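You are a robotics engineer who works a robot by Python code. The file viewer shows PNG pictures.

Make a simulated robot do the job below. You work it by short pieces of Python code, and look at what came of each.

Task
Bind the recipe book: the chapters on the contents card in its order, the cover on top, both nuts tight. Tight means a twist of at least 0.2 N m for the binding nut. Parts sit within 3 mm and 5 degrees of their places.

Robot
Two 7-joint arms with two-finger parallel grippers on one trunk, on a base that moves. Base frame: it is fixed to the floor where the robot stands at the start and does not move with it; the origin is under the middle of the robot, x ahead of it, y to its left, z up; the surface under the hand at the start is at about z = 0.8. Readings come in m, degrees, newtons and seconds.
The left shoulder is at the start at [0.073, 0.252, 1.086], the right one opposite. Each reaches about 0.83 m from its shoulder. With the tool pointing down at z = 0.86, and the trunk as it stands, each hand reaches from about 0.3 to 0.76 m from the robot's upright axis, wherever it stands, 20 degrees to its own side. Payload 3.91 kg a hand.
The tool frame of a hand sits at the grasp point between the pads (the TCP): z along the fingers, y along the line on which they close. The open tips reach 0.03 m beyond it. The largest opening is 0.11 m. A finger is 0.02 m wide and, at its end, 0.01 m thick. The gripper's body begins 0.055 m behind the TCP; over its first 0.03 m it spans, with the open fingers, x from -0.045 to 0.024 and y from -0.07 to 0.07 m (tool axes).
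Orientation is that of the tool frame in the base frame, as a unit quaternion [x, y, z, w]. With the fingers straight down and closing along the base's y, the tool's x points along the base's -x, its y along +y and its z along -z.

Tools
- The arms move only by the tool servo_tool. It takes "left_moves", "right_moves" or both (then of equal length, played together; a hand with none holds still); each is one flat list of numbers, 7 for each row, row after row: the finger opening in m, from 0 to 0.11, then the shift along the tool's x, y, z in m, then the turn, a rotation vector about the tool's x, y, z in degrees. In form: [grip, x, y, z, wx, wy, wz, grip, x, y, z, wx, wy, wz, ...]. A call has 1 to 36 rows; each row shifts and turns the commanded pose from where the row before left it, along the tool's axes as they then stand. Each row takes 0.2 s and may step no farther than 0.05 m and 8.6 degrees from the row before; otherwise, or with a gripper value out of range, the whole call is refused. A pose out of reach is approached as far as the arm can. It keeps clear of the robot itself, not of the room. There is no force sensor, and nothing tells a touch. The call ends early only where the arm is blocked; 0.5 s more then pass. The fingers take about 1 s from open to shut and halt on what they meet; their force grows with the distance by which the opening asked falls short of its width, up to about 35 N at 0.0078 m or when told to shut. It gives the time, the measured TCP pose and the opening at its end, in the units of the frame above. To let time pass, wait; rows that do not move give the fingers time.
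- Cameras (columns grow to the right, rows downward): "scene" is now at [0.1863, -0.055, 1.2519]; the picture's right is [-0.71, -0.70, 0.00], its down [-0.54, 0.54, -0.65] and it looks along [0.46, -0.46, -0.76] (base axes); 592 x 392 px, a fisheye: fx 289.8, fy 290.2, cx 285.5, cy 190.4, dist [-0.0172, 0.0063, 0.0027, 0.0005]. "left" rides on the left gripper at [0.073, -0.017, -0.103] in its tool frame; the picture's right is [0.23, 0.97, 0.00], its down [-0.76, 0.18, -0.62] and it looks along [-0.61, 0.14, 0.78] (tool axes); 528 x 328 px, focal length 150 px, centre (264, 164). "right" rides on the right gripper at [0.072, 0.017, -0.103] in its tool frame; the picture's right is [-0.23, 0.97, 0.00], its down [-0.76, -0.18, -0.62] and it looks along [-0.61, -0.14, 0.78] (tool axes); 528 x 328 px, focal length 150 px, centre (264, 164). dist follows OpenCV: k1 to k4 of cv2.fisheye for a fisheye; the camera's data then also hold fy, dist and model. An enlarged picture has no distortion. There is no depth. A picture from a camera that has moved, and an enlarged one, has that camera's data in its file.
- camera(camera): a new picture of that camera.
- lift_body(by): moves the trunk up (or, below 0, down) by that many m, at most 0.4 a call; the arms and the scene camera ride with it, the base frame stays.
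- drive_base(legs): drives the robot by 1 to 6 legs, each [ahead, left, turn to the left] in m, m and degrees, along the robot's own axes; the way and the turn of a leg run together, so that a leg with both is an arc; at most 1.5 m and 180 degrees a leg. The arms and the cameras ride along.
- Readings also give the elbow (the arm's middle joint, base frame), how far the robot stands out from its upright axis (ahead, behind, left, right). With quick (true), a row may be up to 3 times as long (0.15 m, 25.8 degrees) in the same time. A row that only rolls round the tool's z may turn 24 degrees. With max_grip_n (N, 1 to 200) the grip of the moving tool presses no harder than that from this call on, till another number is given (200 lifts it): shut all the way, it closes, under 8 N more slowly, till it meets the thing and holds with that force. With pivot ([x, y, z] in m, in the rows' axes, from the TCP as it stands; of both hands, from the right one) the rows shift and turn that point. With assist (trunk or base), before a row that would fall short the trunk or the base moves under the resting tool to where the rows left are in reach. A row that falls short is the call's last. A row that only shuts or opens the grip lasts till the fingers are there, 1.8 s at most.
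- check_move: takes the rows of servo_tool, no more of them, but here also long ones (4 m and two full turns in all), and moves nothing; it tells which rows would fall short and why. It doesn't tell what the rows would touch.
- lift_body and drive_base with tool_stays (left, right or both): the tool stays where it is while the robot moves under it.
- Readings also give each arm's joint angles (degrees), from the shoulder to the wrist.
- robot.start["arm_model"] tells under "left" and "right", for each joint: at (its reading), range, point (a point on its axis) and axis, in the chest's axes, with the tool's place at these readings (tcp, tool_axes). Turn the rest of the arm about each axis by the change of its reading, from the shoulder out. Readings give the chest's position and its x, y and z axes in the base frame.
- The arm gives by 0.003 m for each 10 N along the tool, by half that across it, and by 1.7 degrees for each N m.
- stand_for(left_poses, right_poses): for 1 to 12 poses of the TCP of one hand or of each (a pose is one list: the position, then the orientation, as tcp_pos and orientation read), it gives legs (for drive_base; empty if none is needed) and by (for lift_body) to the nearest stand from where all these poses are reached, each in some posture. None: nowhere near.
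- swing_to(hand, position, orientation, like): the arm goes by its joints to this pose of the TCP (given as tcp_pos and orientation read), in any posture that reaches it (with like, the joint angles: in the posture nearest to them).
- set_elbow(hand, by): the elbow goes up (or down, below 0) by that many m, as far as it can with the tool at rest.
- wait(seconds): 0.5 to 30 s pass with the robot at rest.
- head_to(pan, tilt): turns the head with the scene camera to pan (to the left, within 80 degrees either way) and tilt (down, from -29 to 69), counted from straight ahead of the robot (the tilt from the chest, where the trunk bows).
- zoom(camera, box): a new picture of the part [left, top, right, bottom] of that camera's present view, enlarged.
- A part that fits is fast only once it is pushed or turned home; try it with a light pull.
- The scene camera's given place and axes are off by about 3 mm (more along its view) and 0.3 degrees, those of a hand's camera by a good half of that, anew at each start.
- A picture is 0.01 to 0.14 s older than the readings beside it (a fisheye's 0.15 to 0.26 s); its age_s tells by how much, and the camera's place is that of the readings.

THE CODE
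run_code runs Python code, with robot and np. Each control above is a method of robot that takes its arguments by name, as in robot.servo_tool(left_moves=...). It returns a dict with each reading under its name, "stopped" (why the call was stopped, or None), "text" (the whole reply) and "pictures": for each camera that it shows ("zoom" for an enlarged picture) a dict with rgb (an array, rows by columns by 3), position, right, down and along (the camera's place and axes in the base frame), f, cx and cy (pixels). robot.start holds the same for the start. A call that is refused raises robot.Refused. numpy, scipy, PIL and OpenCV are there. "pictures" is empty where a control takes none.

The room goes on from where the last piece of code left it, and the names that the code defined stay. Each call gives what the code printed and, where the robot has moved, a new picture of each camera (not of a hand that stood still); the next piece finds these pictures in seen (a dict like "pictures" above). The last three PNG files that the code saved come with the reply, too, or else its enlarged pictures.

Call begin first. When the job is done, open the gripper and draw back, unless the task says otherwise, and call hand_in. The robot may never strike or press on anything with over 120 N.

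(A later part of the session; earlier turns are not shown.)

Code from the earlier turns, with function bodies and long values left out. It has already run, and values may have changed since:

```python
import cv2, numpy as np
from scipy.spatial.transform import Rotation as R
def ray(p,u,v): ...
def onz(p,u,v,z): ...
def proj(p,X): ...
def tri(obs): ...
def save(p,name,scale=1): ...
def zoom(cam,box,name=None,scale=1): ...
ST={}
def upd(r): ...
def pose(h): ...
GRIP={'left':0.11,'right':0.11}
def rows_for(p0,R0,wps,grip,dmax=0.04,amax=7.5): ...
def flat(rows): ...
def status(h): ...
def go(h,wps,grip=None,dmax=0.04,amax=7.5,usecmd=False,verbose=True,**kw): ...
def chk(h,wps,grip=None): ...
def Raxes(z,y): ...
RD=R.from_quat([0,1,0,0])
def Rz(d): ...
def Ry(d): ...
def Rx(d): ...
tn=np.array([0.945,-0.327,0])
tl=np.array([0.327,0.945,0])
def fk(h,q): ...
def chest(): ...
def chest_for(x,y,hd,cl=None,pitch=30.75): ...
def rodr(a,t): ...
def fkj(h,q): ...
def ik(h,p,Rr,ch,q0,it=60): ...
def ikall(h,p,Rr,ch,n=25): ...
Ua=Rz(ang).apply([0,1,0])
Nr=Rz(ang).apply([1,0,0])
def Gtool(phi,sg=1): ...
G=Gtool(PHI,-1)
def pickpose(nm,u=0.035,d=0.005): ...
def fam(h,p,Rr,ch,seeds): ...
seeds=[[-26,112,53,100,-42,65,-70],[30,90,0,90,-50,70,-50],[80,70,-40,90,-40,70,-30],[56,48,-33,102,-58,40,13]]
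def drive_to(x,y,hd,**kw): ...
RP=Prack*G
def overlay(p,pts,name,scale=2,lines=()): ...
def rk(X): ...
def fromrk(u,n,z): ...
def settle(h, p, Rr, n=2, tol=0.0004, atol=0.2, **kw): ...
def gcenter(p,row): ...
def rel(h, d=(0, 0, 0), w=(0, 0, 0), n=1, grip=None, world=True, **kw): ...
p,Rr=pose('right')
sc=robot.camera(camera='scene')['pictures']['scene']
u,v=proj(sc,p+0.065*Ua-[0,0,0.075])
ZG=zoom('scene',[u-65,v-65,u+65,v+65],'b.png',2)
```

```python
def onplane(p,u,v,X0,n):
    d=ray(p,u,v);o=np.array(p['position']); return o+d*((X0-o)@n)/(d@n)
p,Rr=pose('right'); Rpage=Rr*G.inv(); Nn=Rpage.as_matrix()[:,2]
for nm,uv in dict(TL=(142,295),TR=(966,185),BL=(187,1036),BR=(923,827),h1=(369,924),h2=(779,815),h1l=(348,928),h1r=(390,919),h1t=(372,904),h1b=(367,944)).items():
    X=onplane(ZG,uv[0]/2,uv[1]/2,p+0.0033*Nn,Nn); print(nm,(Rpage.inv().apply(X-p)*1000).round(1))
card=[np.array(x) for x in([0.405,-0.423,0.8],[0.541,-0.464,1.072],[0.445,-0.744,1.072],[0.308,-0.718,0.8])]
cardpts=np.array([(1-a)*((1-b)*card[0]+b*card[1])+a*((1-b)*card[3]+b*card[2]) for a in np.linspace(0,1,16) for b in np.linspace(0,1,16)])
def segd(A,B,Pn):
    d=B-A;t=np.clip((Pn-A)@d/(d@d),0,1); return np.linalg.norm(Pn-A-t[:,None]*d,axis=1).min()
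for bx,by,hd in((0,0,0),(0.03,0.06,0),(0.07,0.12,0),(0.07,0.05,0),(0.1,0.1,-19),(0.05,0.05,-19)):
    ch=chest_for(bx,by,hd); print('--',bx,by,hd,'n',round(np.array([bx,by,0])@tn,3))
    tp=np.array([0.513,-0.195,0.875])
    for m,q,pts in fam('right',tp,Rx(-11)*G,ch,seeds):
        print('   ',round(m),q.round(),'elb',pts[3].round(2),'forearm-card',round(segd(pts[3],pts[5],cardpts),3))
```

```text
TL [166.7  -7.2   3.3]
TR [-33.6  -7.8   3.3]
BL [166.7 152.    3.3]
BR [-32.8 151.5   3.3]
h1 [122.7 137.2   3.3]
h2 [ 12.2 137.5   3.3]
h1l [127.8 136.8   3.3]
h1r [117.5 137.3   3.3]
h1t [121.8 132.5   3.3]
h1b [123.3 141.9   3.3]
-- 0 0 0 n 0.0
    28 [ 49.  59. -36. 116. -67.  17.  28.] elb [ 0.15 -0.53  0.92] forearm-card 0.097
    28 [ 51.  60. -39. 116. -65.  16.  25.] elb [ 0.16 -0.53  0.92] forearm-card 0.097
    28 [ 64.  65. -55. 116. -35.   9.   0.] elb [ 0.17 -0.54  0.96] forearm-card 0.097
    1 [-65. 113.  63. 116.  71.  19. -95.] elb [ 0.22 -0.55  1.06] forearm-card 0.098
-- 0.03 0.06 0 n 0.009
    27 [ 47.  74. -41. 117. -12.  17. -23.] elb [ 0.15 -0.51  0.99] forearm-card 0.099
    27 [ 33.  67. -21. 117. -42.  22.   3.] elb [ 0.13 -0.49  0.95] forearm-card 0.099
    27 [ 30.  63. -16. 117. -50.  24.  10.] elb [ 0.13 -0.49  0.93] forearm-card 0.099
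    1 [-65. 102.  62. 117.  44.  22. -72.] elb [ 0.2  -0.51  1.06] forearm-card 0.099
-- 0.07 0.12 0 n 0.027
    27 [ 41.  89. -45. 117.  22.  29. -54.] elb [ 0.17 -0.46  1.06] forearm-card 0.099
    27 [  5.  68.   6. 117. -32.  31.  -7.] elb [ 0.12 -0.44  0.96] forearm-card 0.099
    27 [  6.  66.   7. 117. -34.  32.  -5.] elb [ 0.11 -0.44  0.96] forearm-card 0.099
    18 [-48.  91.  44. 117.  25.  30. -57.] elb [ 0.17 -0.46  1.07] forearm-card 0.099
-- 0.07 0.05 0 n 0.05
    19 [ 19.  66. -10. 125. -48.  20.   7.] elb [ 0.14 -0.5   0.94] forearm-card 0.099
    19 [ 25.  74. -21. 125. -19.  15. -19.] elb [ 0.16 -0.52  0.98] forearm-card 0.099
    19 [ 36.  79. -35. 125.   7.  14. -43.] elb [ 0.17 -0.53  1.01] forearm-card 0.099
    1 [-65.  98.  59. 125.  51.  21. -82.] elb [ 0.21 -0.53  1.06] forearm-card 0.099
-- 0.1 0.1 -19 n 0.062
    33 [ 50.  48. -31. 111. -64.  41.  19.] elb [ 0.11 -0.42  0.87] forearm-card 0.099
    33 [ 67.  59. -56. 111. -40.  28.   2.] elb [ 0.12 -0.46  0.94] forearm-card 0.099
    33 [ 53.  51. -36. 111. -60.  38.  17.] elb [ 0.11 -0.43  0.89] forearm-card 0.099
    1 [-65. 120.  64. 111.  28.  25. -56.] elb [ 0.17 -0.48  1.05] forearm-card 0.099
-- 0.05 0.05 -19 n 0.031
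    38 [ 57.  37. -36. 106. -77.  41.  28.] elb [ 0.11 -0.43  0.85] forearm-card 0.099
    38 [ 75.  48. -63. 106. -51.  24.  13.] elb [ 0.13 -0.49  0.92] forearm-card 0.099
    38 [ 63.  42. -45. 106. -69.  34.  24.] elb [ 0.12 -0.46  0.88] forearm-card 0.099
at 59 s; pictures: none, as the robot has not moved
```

```python
rp=robot.camera(camera='right')['pictures']['right']; p,Rr=pose('right')
for uv in[(121,247),(421,213),(139,204),(404,171)]:
    for xx in(0.024,0.018):
        X=onplane(rp,*uv,p+Rr.apply([xx,0,0]),Rr.apply([1,0,0])); print(uv,xx,(Rr.inv().apply(X-p)*1000).round(1))
# plan: carry path joint check
def simpath(h,wps,ch=None,q=None):
    ch=ch or chest(); q=np.array(ST[h+'_joint angles']) if q is None else q; p0,R0=pose(h)
    for p1,R1 in wps:
        for t in np.linspace(0,1,7)[1:]:
            pp=p0+(np.array(p1)-p0)*t; RR=R0*R.from_rotvec((R0.inv()*R1).as_rotvec()*t)
            q2,pts=ik(h,pp,RR,ch,q)
            if q2 is None: print('fail',pp); return
            q=q2
        print(np.array(p1).round(3),q.round(),'elb',pts[3].round(2),'l',round(pts[3]@tl,2))
        p0,R0=np.array(p1),R1
W1=(0.52*tn-0.80*tl+[0,0,1.20],RP)
W2=(0.50*tn-0.66*tl+[0,0,1.20],Rz(-10)*Rx(-50)*G)
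W3=(np.array([0.34,-0.62,1.19]),Rx(-11)*G)
simpath('right',[W1,W2,W3]); 
chk('right',[W1,W2,W3])
```

```text
(121, 247) 0.024 [ 24.  -53.3 -77.1]
(121, 247) 0.018 [ 18.  -61.9 -73.9]
(421, 213) 0.024 [ 24.   53.7 -77.5]
(421, 213) 0.018 [ 18.   58.1 -74.3]
(139, 204) 0.024 [ 24.  -61.8 -54.9]
(139, 204) 0.018 [ 18.  -71.5 -48.9]
(404, 171) 0.024 [ 24.   60.4 -60.3]
(404, 171) 0.018 [ 18.   65.7 -55. ]
fail [ 0.2622 -0.938   1.1965]
every row is in reach
at 59 s; pictures: scene
```

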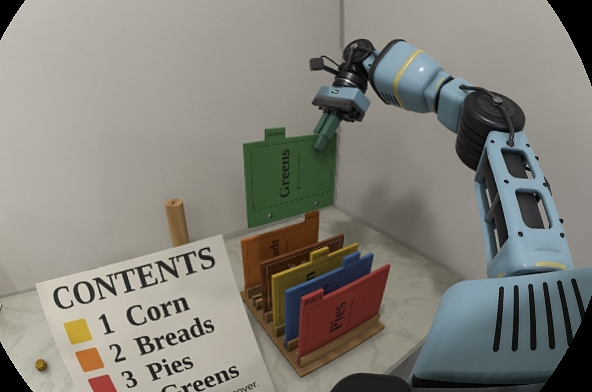

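```python
pagepts=np.array([[u,s_,0] for u in np.linspace(-0.034,0.167,9) for s_ in np.linspace(-0.03,0.152,8)])
rackpts=np.array([fromrk(u,n,0.995) for u in np.linspace(-0.81,-0.6,12) for n in np.linspace(0.58,0.81,12)])
from scipy.spatial.distance import cdist
def clear(wps,start=None):
    p0,R0=start or pose('right'); out=[]
    for p1,R1 in wps:
        mc=mr=9
        for t in np.linspace(0,1,15):
            pp=p0+(np.array(p1)-p0)*t; RR=R0*R.from_rotvec((R0.inv()*R1).as_rotvec()*t)
            X=pp+(RR*G.inv()).apply(pagepts)
            mc=min(mc,cdist(X,cardpts).min()); mr=min(mr,cdist(X,rackpts).min())
        out.append((round(mc,3),round(mr,3))); p0,R0=np.array(p1),R1
    print('card, rack clearance',out)
TH=8
RPL=Rx(-TH)*G
W1=(0.62*tn-0.80*tl+[0,0,1.20],RP)
W2=(np.array([0.34,-0.80,1.21]),RPL)
W3=(np.array([0.34,-0.66,1.19]),RPL)
clear([W1,W2,W3]); chk('right',[W1,W2,W3])
```

```text
card, rack clearance [(np.float64(0.074), np.float64(0.031)), (np.float64(0.047), np.float64(0.053)), (np.float64(0.099), np.float64(0.209))]
every row is in reach
at 59 s; pictures: scene
```

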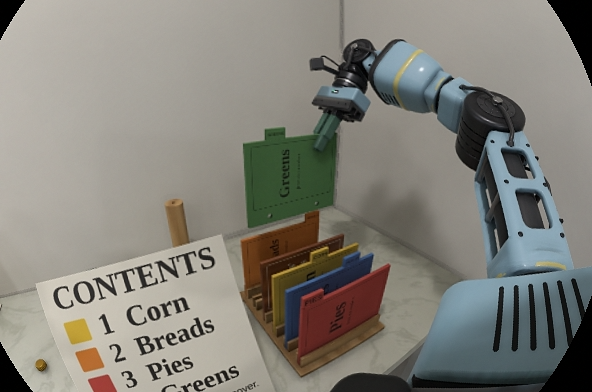

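```python
W1=(0.62*tn-0.80*tl+[0,0,1.21],RP)
W2=(np.array([0.34,-0.87,1.24]),RPL)
W3=(np.array([0.38,-0.68,1.20]),RPL)
clear([W1,W2,W3]); r=chk('right',[W1,W2,W3])
if 'every row' in r['text']:
    go('right',[W1,W2],dmax=0.03,amax=5)
```

```text
card, rack clearance [(np.float64(0.076), np.float64(0.031)), (np.float64(0.055), np.float64(0.064)), (np.float64(0.107), np.float64(0.219))]
every row is in reach
err mm [0.5 0.3 1.7] deg [0.35 0.04 0.18]
right tcp [ 0.3405 -0.8697  1.2417] z [ 0.571  0.814 -0.109] y [-0.    -0.133 -0.991] w 0.0066 j [48.5, 69.3, 40.7, 106.5, -49.8, 77.5, 63.3] elb [0.0744, -1.0086, 0.9966]
at 64 s; pictures: scene, right
```

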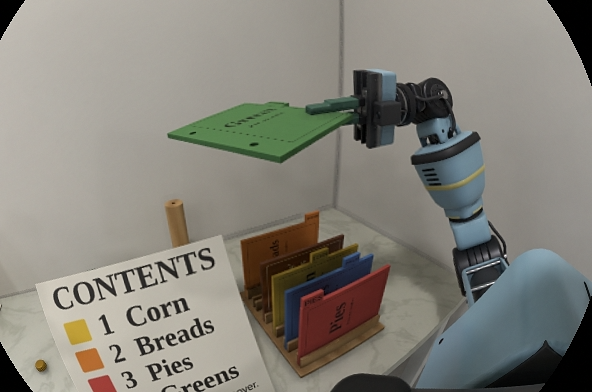

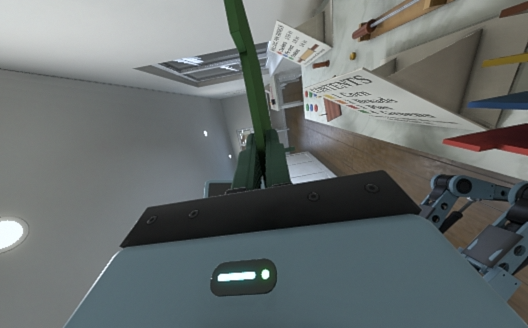

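```python
go('right',[W3],dmax=0.03,amax=5)
e=np.array(ST['right_elbow']); print('elbow n',e@tn,e[2])
```

```text
err mm [ 0.1 -1.8  1. ] deg [-0.31 -0.22 -0.42]
right tcp [ 0.3801 -0.6818  1.201 ] z [ 0.58   0.806 -0.116] y [ 0.003 -0.145 -0.989] w 0.0066 j [70.5, 82.7, -7.2, 132.1, -62.6, 34.8, 77.7] elb [0.0745, -1.0187, 1.0705]
elbow n 0.40351739999999997 1.0705
at 66 s; pictures: scene, right
```

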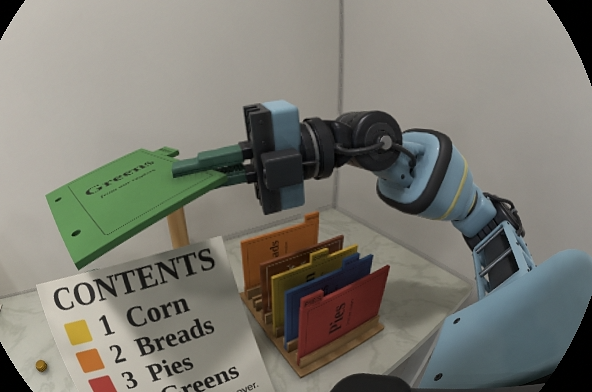

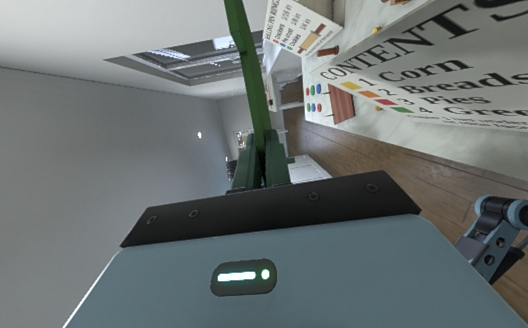

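```python
PLACE=(0.05,0.04)
drive_to(*PLACE,0)
upd(robot.head_to(pan=-15,tilt=48))
status('right');status('left')
RLO=Rz(90)*RD
camoff={'left':np.array([0.073,-0.017,-0.103]),'right':np.array([0.072,0.017,-0.103])}
LOBS=np.array([0.579,-0.045,1.04])-RLO.apply(camoff['left']); print(LOBS)
chk('left',[(LOBS+[0,0.1,0.1],RLO),(LOBS,RLO)])
```

```text
drive None [0.0439, 0.0449, 0.1] chest [0.102, 0.0421, 1.0971]
right tcp [ 0.4747 -0.1988  1.1989] z [ 0.573  0.811 -0.119] y [ 0.003 -0.147 -0.989] w 0.0066 j [70.4, 82.7, -7.2, 132.1, -62.7, 34.8, 77.7] elb [0.1729, -0.537, 1.0691]
left tcp [0.443  0.261  1.1211] z [ 0.006  0.004 -1.   ] y [0.006 1.    0.004] w 0.11 j [145.6, 48.6, -78.0, 114.9, -61.2, 109.5, -107.5] elb [0.3335, 0.524, 1.1939]
[0.562 0.028 0.937]
every row is in reach
at 73 s; pictures: scene, right, left
```

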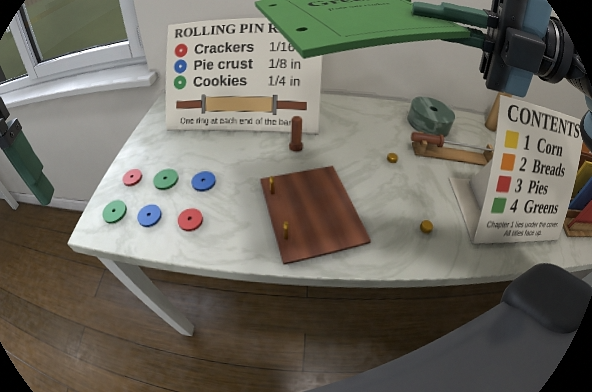

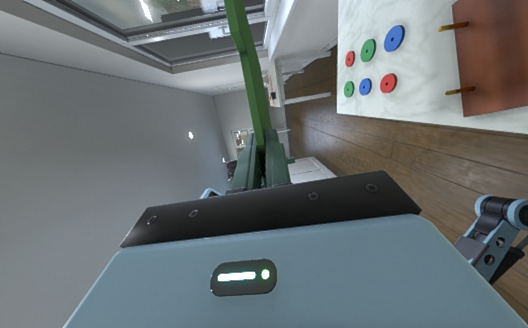

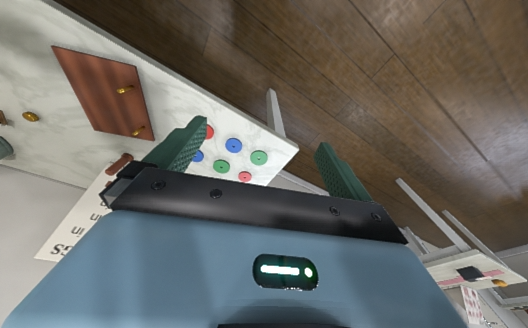

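```python
def zat(cam,X,half,name=None,scale=1):
    f=robot.camera(camera=cam)['pictures'][cam]
    u,v=proj(f,X); hw=half*(1 if cam=='scene' else 528/328)
    Hh,Ww=f['rgb'].shape[:2]
    return zoom(cam,[max(0,u-hw),max(0,v-half),min(Ww,u+hw),min(Hh,v+half)],name,scale)
PN=np.array([0.524,-0.052,0.860]); PF=np.array([0.634,-0.053,0.860])
SP=zat('scene',(PN+PF)/2-[0,0,0.02],40,'a.png',2)
go('right',[([0.50,-0.225,1.05],RPL),([0.51,-0.225,0.935],RPL)],dmax=0.025,amax=5)
go('left',[(LOBS+[-0.03,0.12,0.12],RLO),(LOBS,RLO)],grip=0.11)
LP=zat('left',(PN+PF)/2,42,'b.png',2)
```

```text
err mm [ 1.6  1.  -2.2] deg [-0.03 -0.1   0.11]
right tcp [ 0.5116 -0.224   0.9328] z [ 0.572  0.812 -0.113] y [ 0.002 -0.14  -0.99 ] w 0.0066 j [21.8, 50.2, 8.0, 123.7, -69.8, 40.7, 33.0] elb [0.12, -0.4676, 0.8736]
err mm [-0.5  1.6 -1.2] deg [ 0.08 -0.08 -0.08]
left tcp [0.5615 0.0296 0.9358] z [ 0.001  0.001 -1.   ] y [-1.     0.001 -0.001] w 0.11 j [133.2, 8.0, -100.2, 83.1, -76.6, 83.4, -17.0] elb [0.4415, 0.3117, 1.1542]
at 80 s; pictures: scene, right, left, a.png, b.png
```

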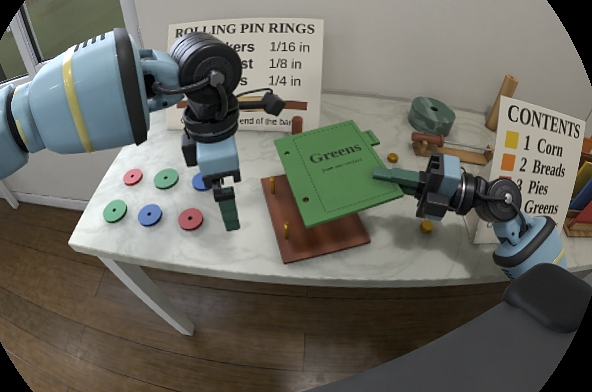

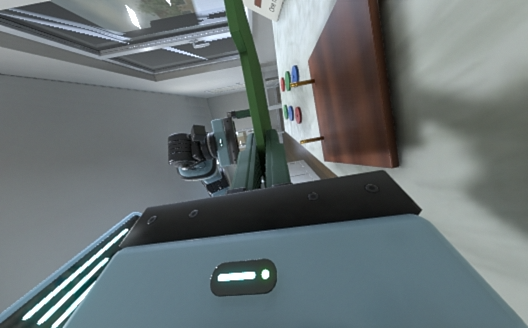

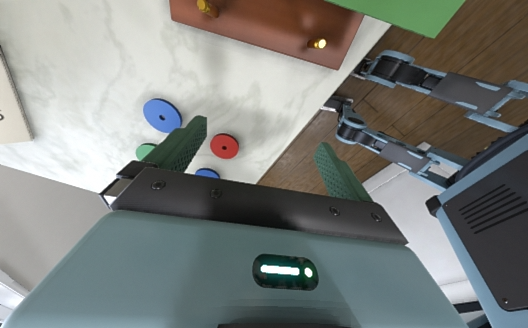

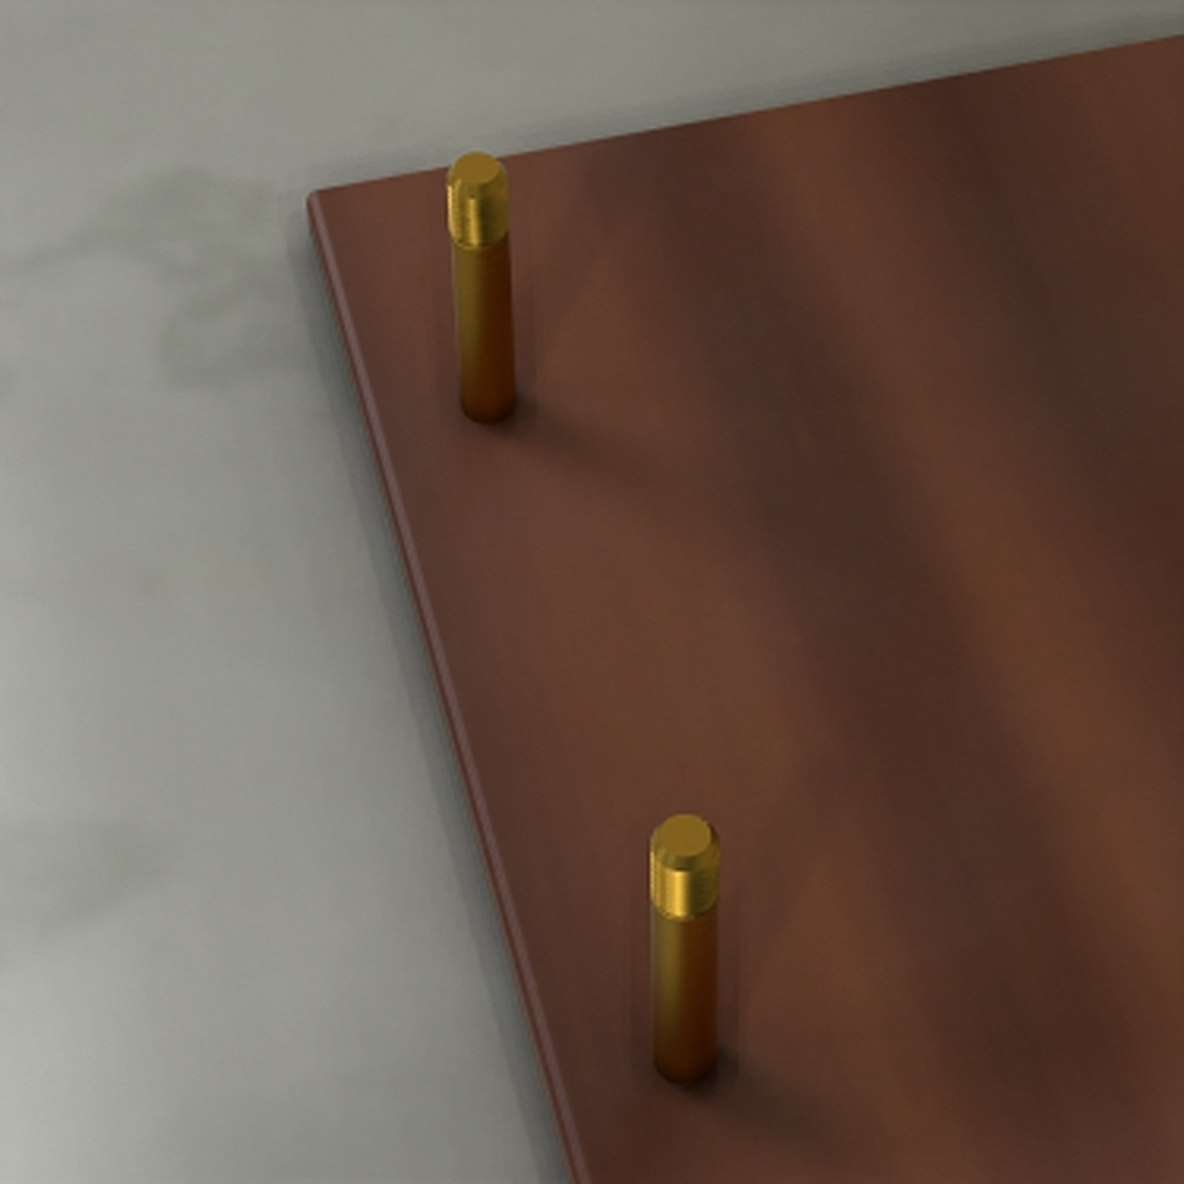

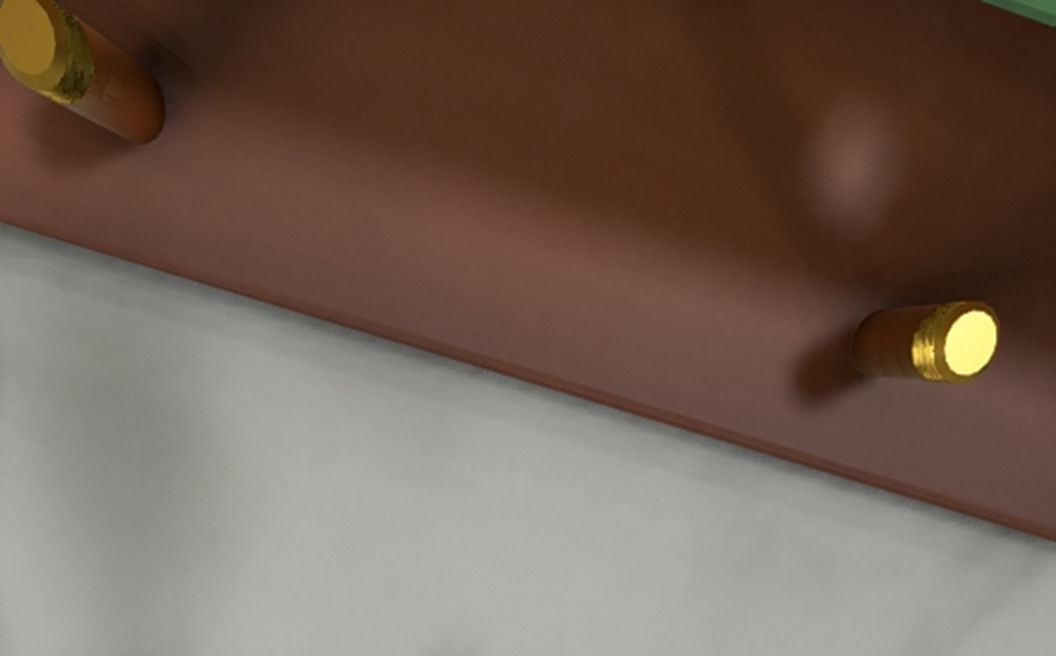

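```python
r=upd(robot.set_elbow(hand='right',by=0.12)); status('right')
RLO=Rx(-15)*Rz(90)*RD
LOBS=np.array([0.579,-0.050,1.055])-RLO.apply(camoff['left']); print(LOBS)
go('left',[(LOBS,RLO)],grip=0.005)
LP=zat('left',(PN+PF)/2,42,'b.png',2)
SP=zat('scene',(PN+PF)/2+[0,-0.01,0.02],48,'a.png',2)
```

```text
right tcp [ 0.5118 -0.2239  0.9333] z [ 0.571  0.813 -0.114] y [ 0.001 -0.139 -0.99 ] w 0.0066 j [21.5, 74.8, -7.1, 123.8, -27.5, 20.2, -0.9] elb [0.1335, -0.5298, 0.993]
[ 0.562  -0.0061  0.9366]
err mm [-0.3 -2.7 -1. ] deg [ 0.21 -0.02 -0.16]
left tcp [ 0.5617 -0.0088  0.9356] z [-0.    -0.255 -0.967] y [-1.     0.003 -0.   ] w 0.006 j [129.9, 10.3, -96.5, 84.7, -76.1, 71.9, -17.6] elb [0.4443, 0.3249, 1.1376]
at 82 s; pictures: scene, left, b.png, a.png
```

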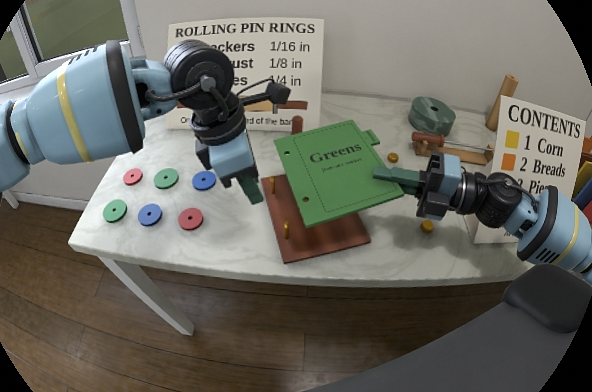

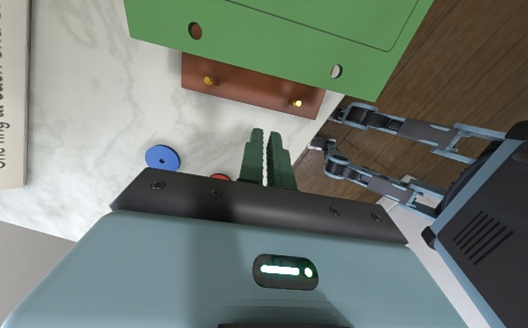

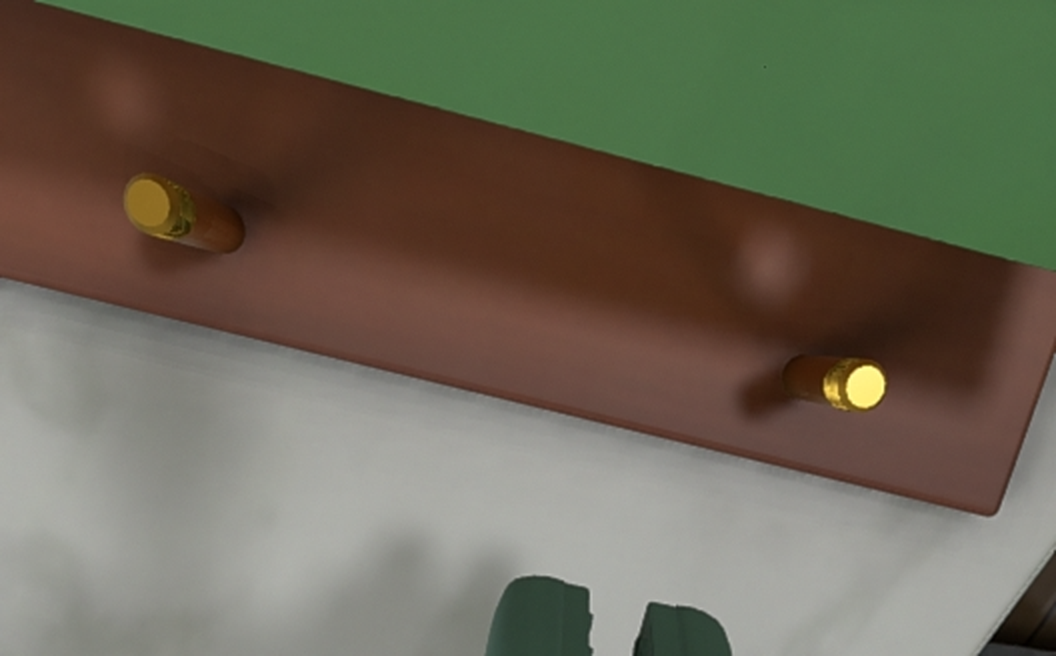

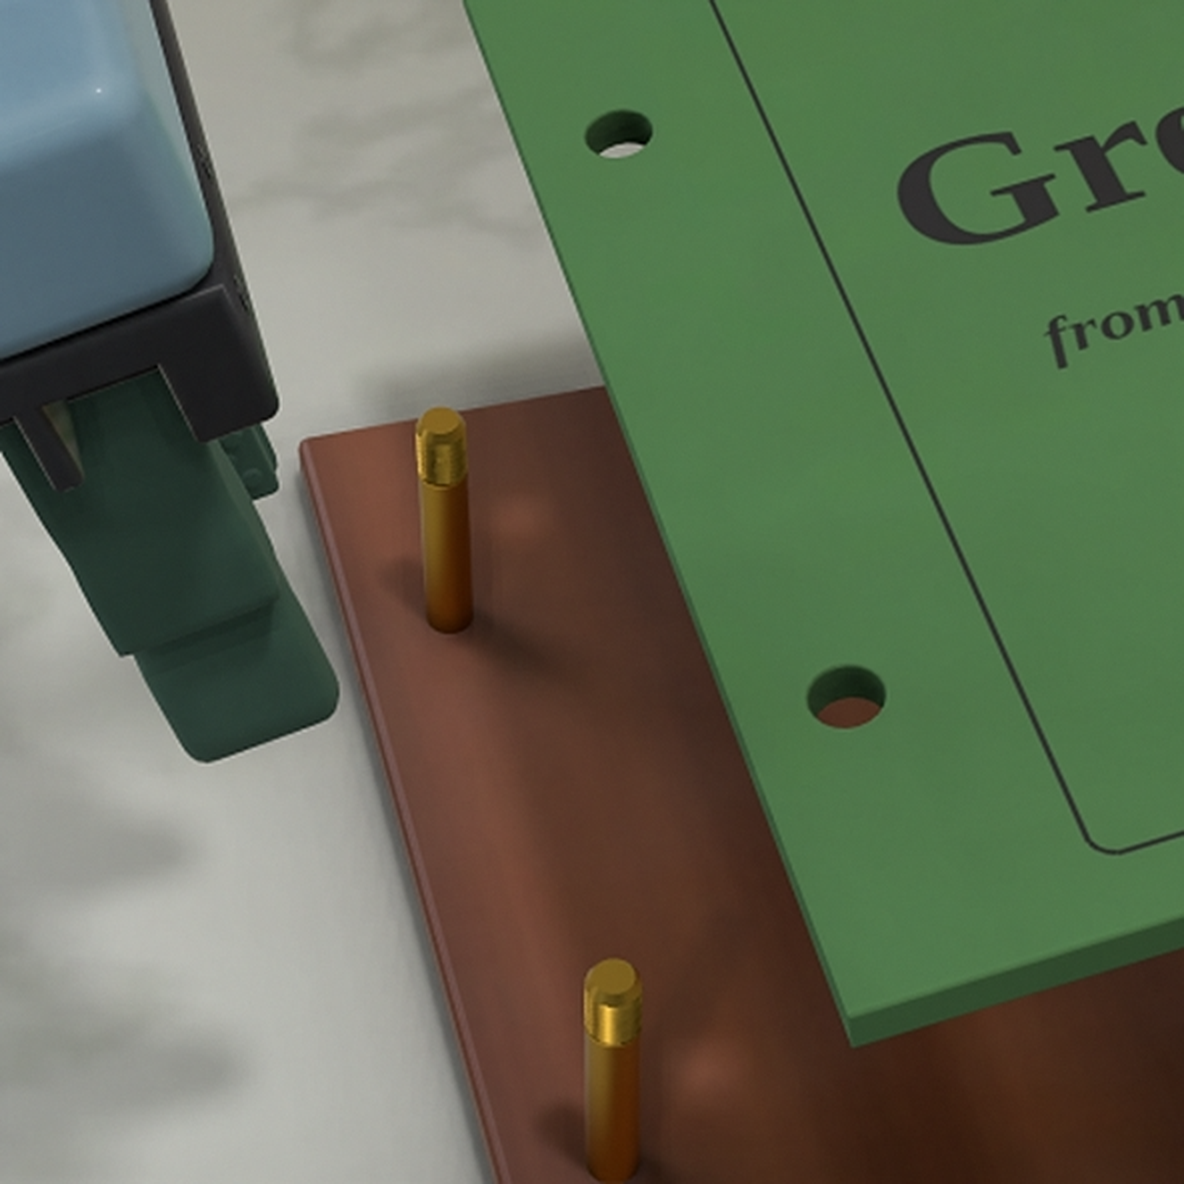

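```python
def blob(p,uv,rad,thr=14,show=None):
    # centre of the region near uv that differs from the surrounding ring colour
    im=cv2.GaussianBlur(np.asarray(p['rgb']).astype(np.float32),(0,0),1.0)
    Hh,Ww=im.shape[:2]; yy,xx=np.mgrid[:Hh,:Ww]; d=np.hypot(xx+.5-uv[0],yy+.5-uv[1])
    ring=(d>rad)&(d<rad*1.2); bg=np.median(im[ring],0)
    m=((np.linalg.norm(im-bg,axis=2)>thr)&(d<rad)).astype(np.uint8)
    m=cv2.morphologyEx(m,cv2.MORPH_OPEN,np.ones((3,3),np.uint8))
    cs,_=cv2.findContours(m,cv2.RETR_EXTERNAL,cv2.CHAIN_APPROX_NONE)
    c=max(cs,key=cv2.contourArea); hull=cv2.convexHull(c)
    mm=np.zeros_like(m); cv2.fillPoly(mm,[hull],1)
    cs,_=cv2.findContours(mm,cv2.RETR_EXTERNAL,cv2.CHAIN_APPROX_NONE)
    e=cv2.fitEllipse(cs[0]); return np.array(e[0])+.5,e
LH=zoom('left',[180,10,355,120],'b.png',2)
hf_l,e1=blob(LH,proj(LH,onz(seen['left'],195,31,0.92)),36); hn_l,e2=blob(LH,proj(LH,onz(seen['left'],336,72,0.92)),36)
hf_s,e3=blob(SP,(619/2,134/2),28); hn_s,e4=blob(SP,(846/2,696/2),30)
print(hf_l*2,hn_l*2,hf_s*2,hn_s*2)
PF,e=tri([(SP,441/2,422/2),(LP,149/2,201/2)]);print('PF',PF,e)
PN,e=tri([(SP,613/2,976/2),(LP,865/2,386/2)]);print('PN',PN,e)
HF,e=tri([(SP,*hf_s),(LH,*hf_l)]);print('HF',HF,e)
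HN,e=tri([(SP,*hn_s),(LH,*hn_l)]);print('HN',HN,e)
p,Rr=pose('right'); Rpage=Rr*G.inv()
print('model holes',p+Rpage.apply([0.1225,0.1373,0.0033]),p+Rpage.apply([0.0123,0.1373,0.0033]))
print('left-only posts z=.86',onz(LP,149/2,201/2,0.86),onz(LP,865/2,386/2,0.86))
print(np.linalg.norm(PF-PN),np.linalg.norm(HF-HN))
```

```text
[ 95.8698 124.595 ] [940.9617 367.2306] [618.7665 133.9688] [846.2922 696.8706]
PF [ 0.6357 -0.0548  0.8609] [[6.7, -0.0], [-2.4, 7.5]]
PN [ 0.5266 -0.0538  0.8596] [[7.4, -0.9], [-3.1, 6.5]]
HF [ 0.6279 -0.0811  0.9217] [[5.9, -1.7], [-0.5, 9.6]]
HN [ 0.5201 -0.0819  0.9187] [[6.9, -2.3], [-3.8, 7.6]]
model holes [ 0.6339 -0.0873  0.9175] [ 0.5237 -0.0876  0.9175]
left-only posts z=.86 [ 0.6354 -0.0569  0.86  ] [ 0.5263 -0.0559  0.86  ]
0.10910427215320305 0.10787188601410841
at 82 s; pictures: b.png
```

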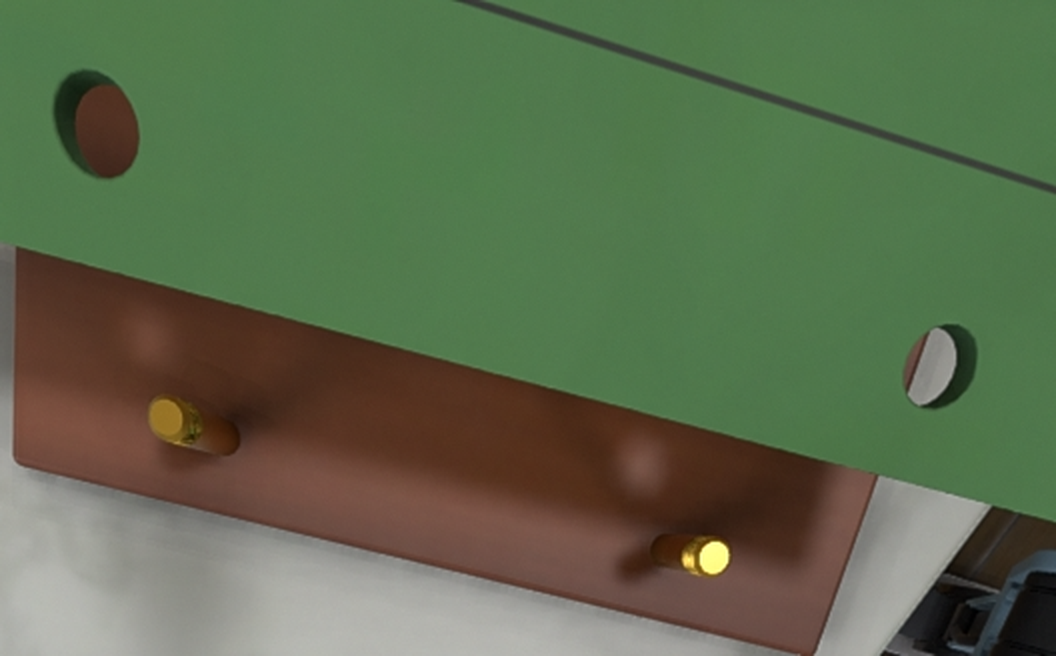

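```python
def relp(h,piv,d,w,n=1,**kw):
    p,Rr=pose(h); dd=np.array(d)+R.from_rotvec(np.radians(w)).apply(p-piv)-(p-piv)
    return rel(h,dd,w,n=n,**kw)
relp('right',(HF+HN)/2,[0.0072,0.0272,-0.045],[0,0.7,-0.9],n=6)
status('right')
def look():
    global LP,SP
    LP=zat('left',(PN+PF)/2+[0,0,0.005],42,'b.png',2)
    SP=zat('scene',(PN+PF)/2+[0,0,0.0],36,'a.png',2)
look()
```

```text
right moved mm [  3.5  28.1 -42.8] deg [ 0.06  0.93 -1.07] at [ 0.5153 -0.196   0.8905] w 0.0066 stop None
right tcp [ 0.5153 -0.196   0.8905] z [ 0.584  0.802 -0.122] y [-0.018 -0.138 -0.99 ] w 0.0066 j [31.6, 69.3, -22.3, 122.6, -34.7, 15.3, 0.2] elb [0.1486, -0.5151, 0.9603]
at 84 s; pictures: scene, right, b.png, a.png
```

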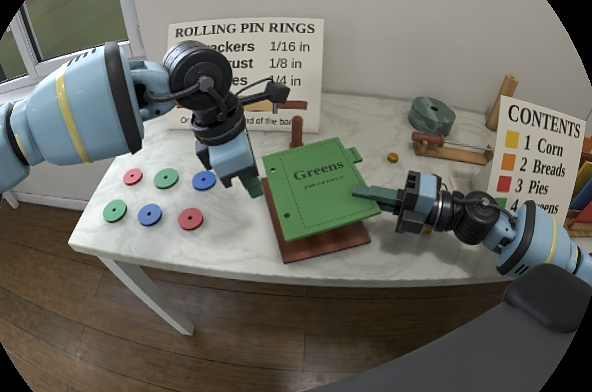

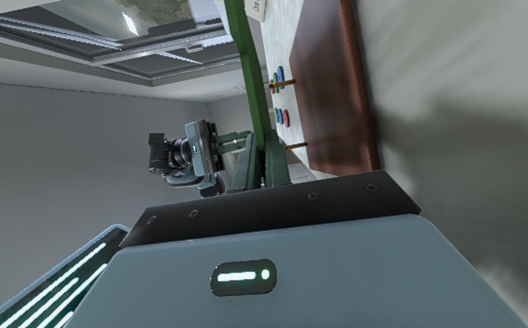

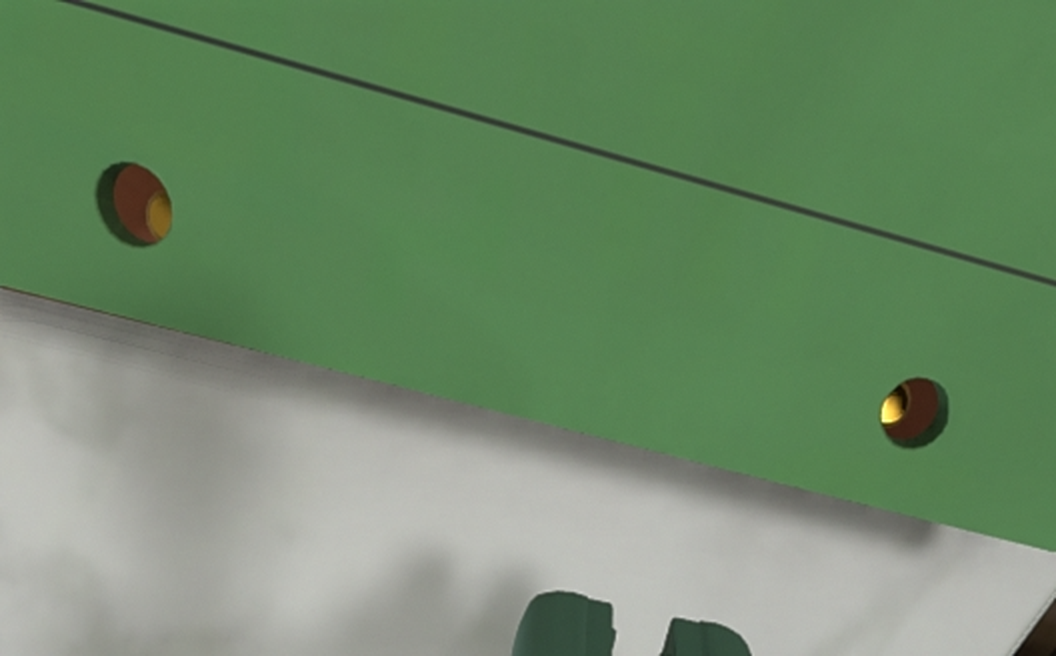

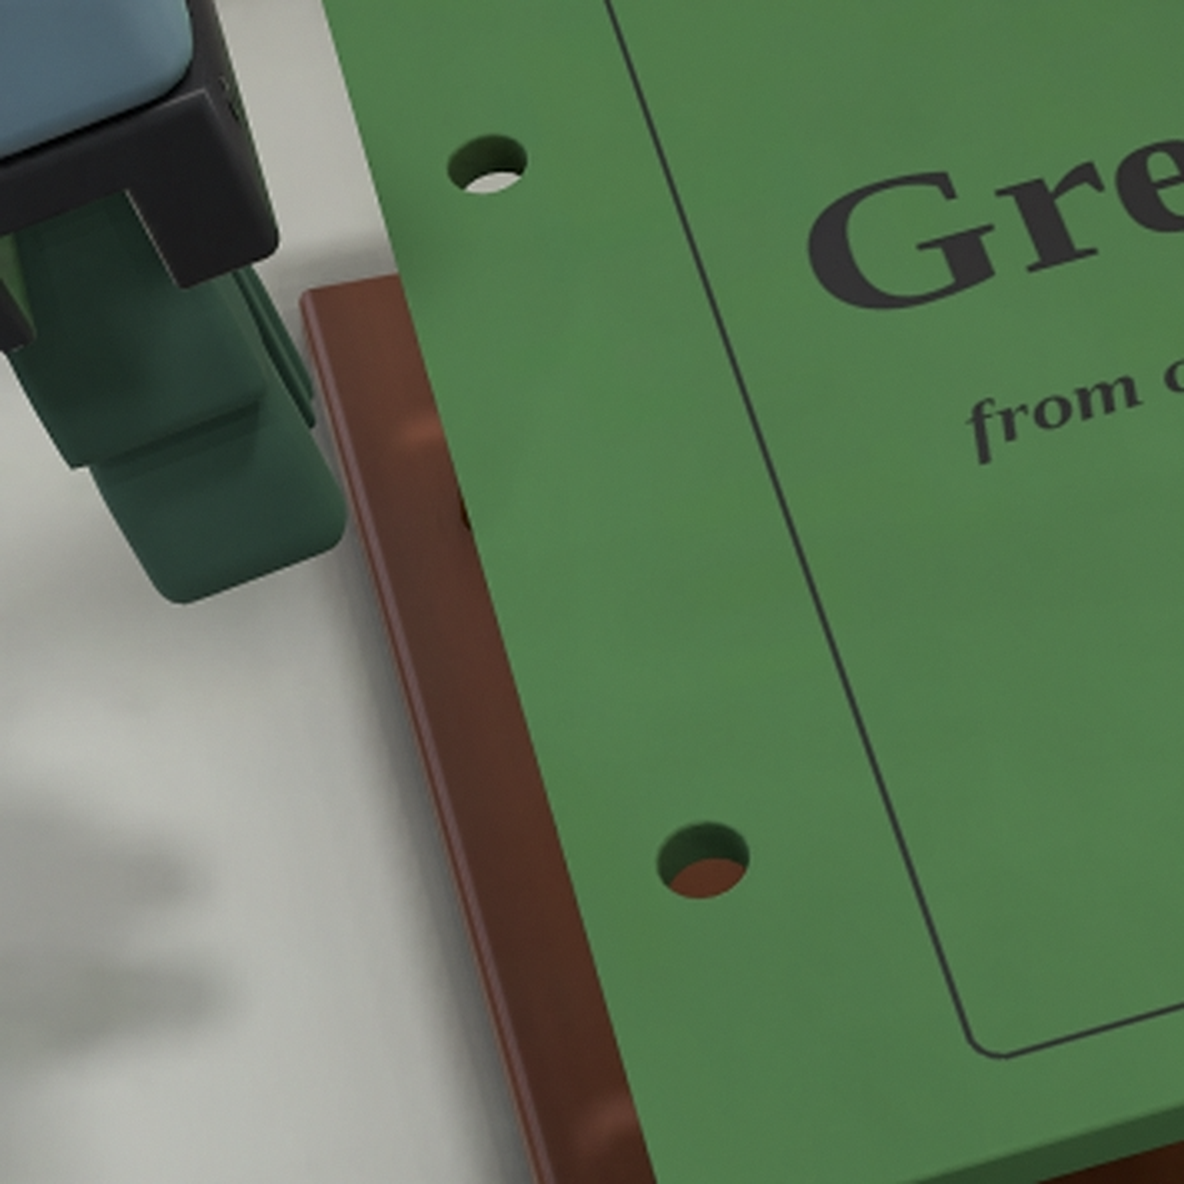

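```python
def offs(pf,pn,hf=None,hn=None,sc=2,zp=0.860,sf=None,sn=None):
    # hole top centres vs post tops in the left picture (2x pixels)
    global HF,HN
    hf=blob(LP,np.array(hf)/sc,27)[0]; hn=blob(LP,np.array(hn)/sc,24)[0]
    A=onz(LP,pf[0]/sc,pf[1]/sc,zp);B=onz(LP,pn[0]/sc,pn[1]/sc,zp); D=np.linalg.norm(A-B)
    zs=np.linspace(0.84,0.93,901); dd=[abs(np.linalg.norm(onz(LP,*hf,z)-onz(LP,*hn,z))-D) for z in zs]; z=zs[np.argmin(dd)]
    HF=onz(LP,*hf,z);HN=onz(LP,*hn,z)
    print('holes px',hf*sc,hn*sc,'post spacing',round(D,4),'hole top above post top mm',round((z-zp)*1000,1))
    print('need far',((A-HF)*1000).round(1),'near',((B-HN)*1000).round(1),'yaw',round(np.degrees(((A-HF)[1]-(B-HN)[1])/0.11),2))
    if sf is not None:
        a_=blob(SP,np.array(sf)/sc,30)[0]; b_=blob(SP,np.array(sn)/sc,32)[0]
        print('stereo',tri([(SP,*a_),(LP,*hf)])[0]-PF,tri([(SP,*b_),(LP,*hn)])[0]-PN)
offs((163,215),(887,407),(134,204),(914,412),sf=(487,164),sn=(703,860))
```

```text
holes px [133.5909 204.9538] [914.8206 413.5966] post spacing 0.1102 hole top above post top mm 14.3
need far [  0.3  -0.1 -14.3] near [  0.3  -0.3 -14.3] yaw 0.08
stereo [-0.0029 -0.0007  0.0204] [-0.0005 -0.0001  0.0196]
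at 84 s; pictures: none, as the robot has not moved
```

```python
rel('right',[0.0004,0.0004,-0.006],n=2)
look()
RS=zoom('right',[240,60,340,165],'c.png',2)
```

```text
right moved mm [ 0.4  2.  -6.7] deg [-0.05 -0.15  0.01] at [ 0.5157 -0.194   0.8838] w 0.0066 stop None
at 85 s; pictures: scene, right, b.png, a.png, c.png
```

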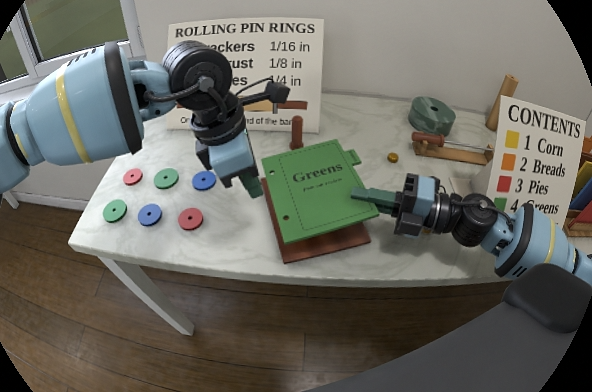

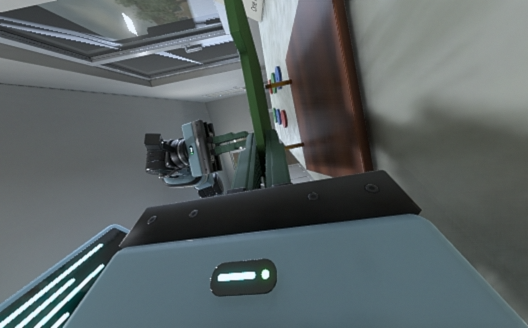

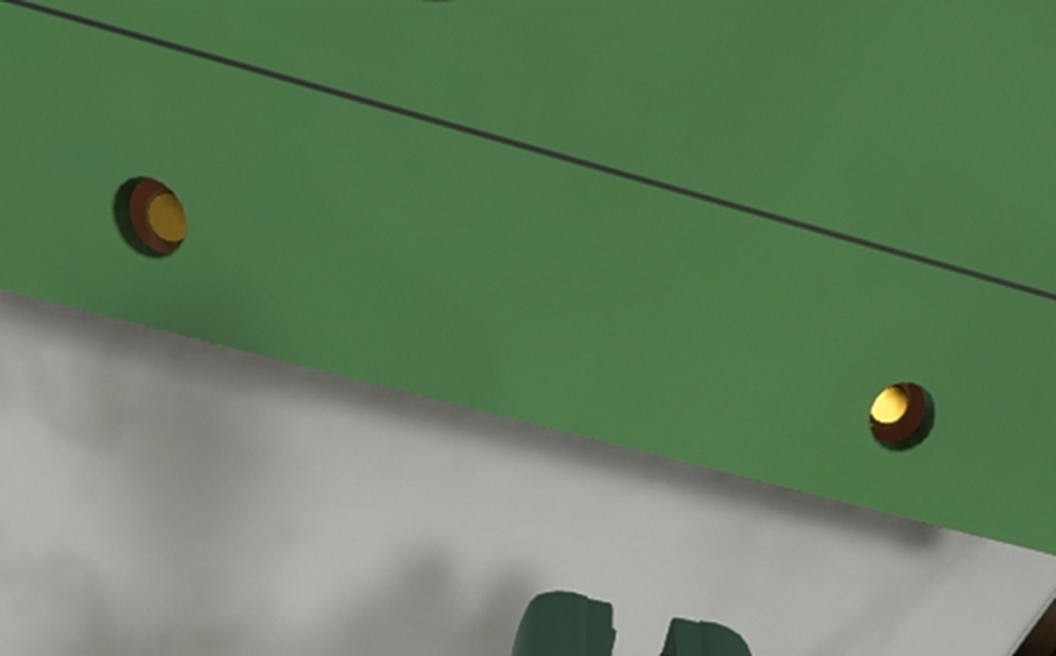

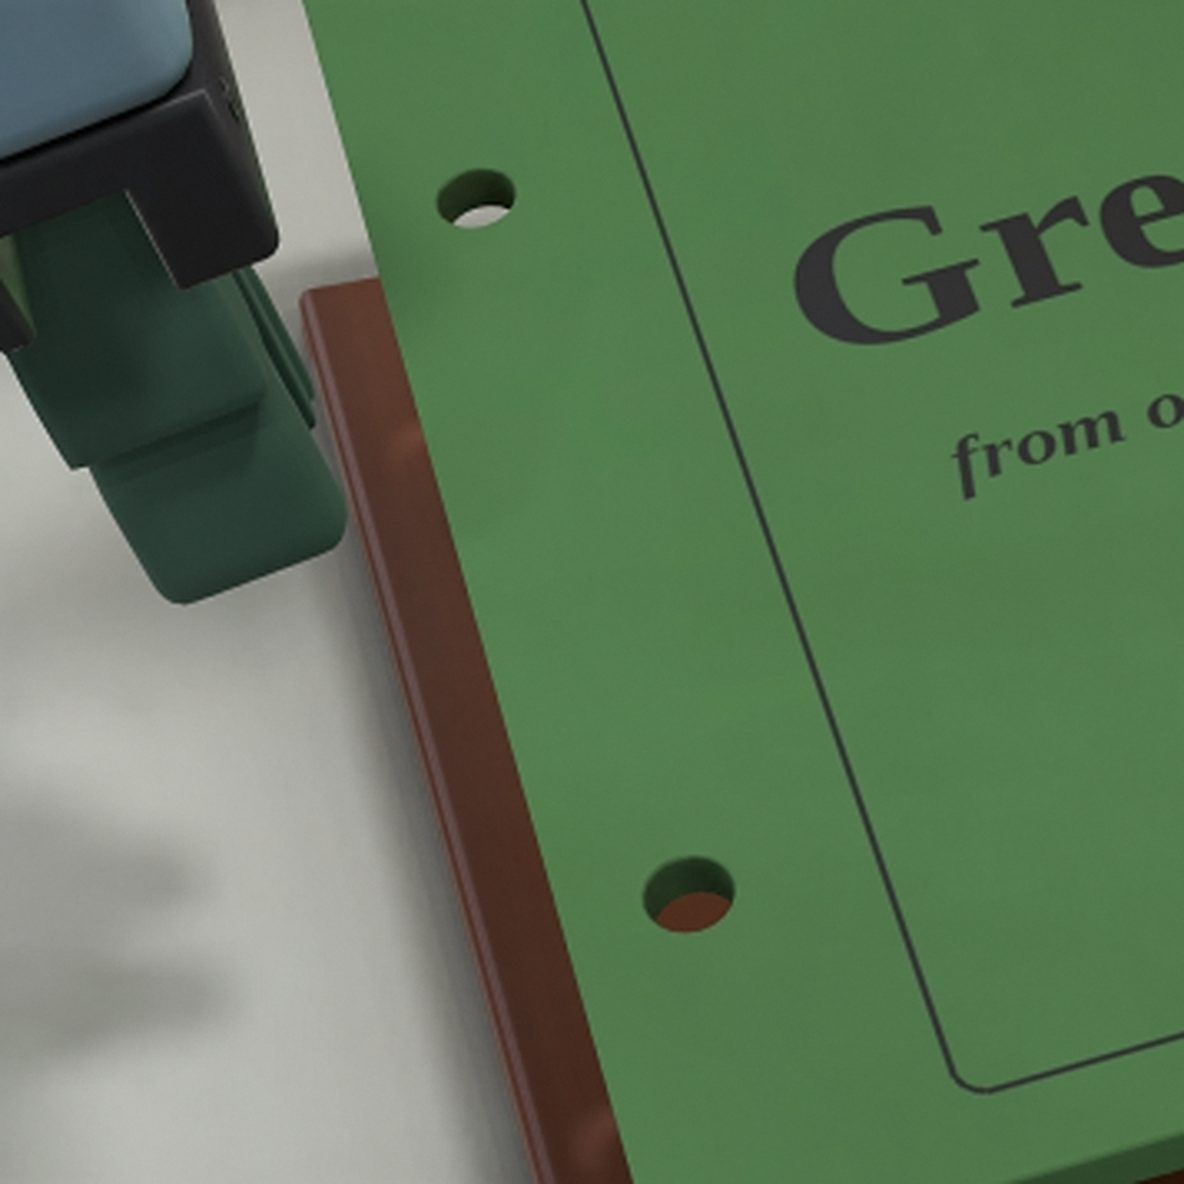

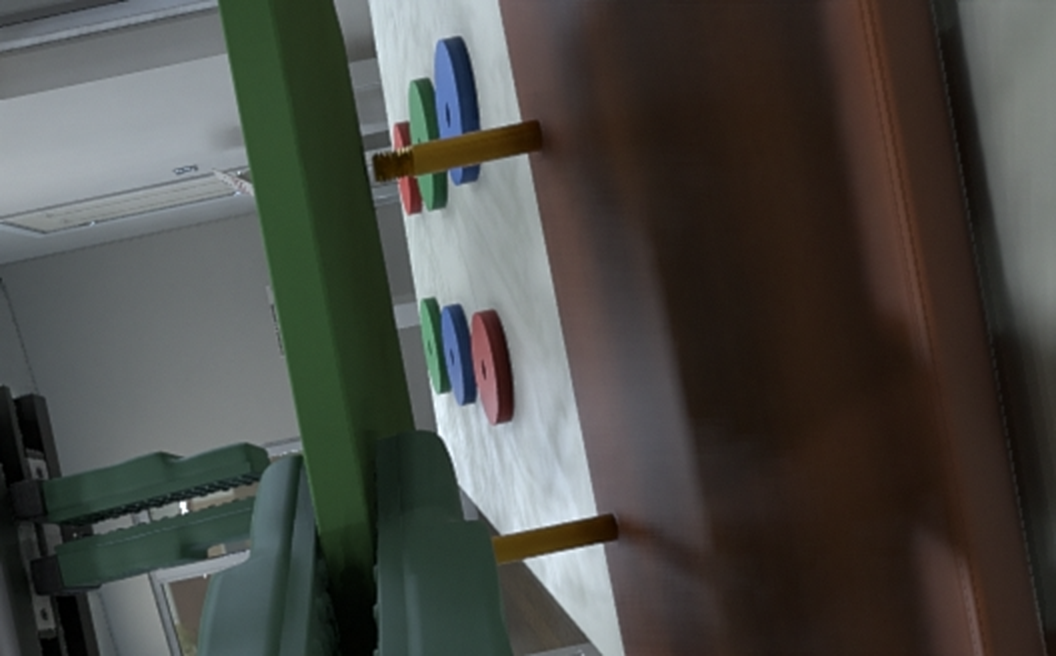

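```python
offs((167,217),(888,405),(150,216),(902,416))
rel('right',[0.0,-0.0003,-0.010],n=5)
look()
RS=zoom('right',[240,60,340,165],'c.png',2)
```

```text
holes px [149.0262 217.4875] [902.1512 416.7128] post spacing 0.1097 hole top above post top mm 8.8
need far [ 0.2 -0.9 -8.8] near [ 0.1 -1.3 -8.8] yaw 0.23
right moved mm [-0.8 -1.6 -9.5] deg [0. 0. 0.] at [ 0.5149 -0.1956  0.8743] w 0.0066 stop None
at 86 s; pictures: scene, right, b.png, a.png, c.png
```

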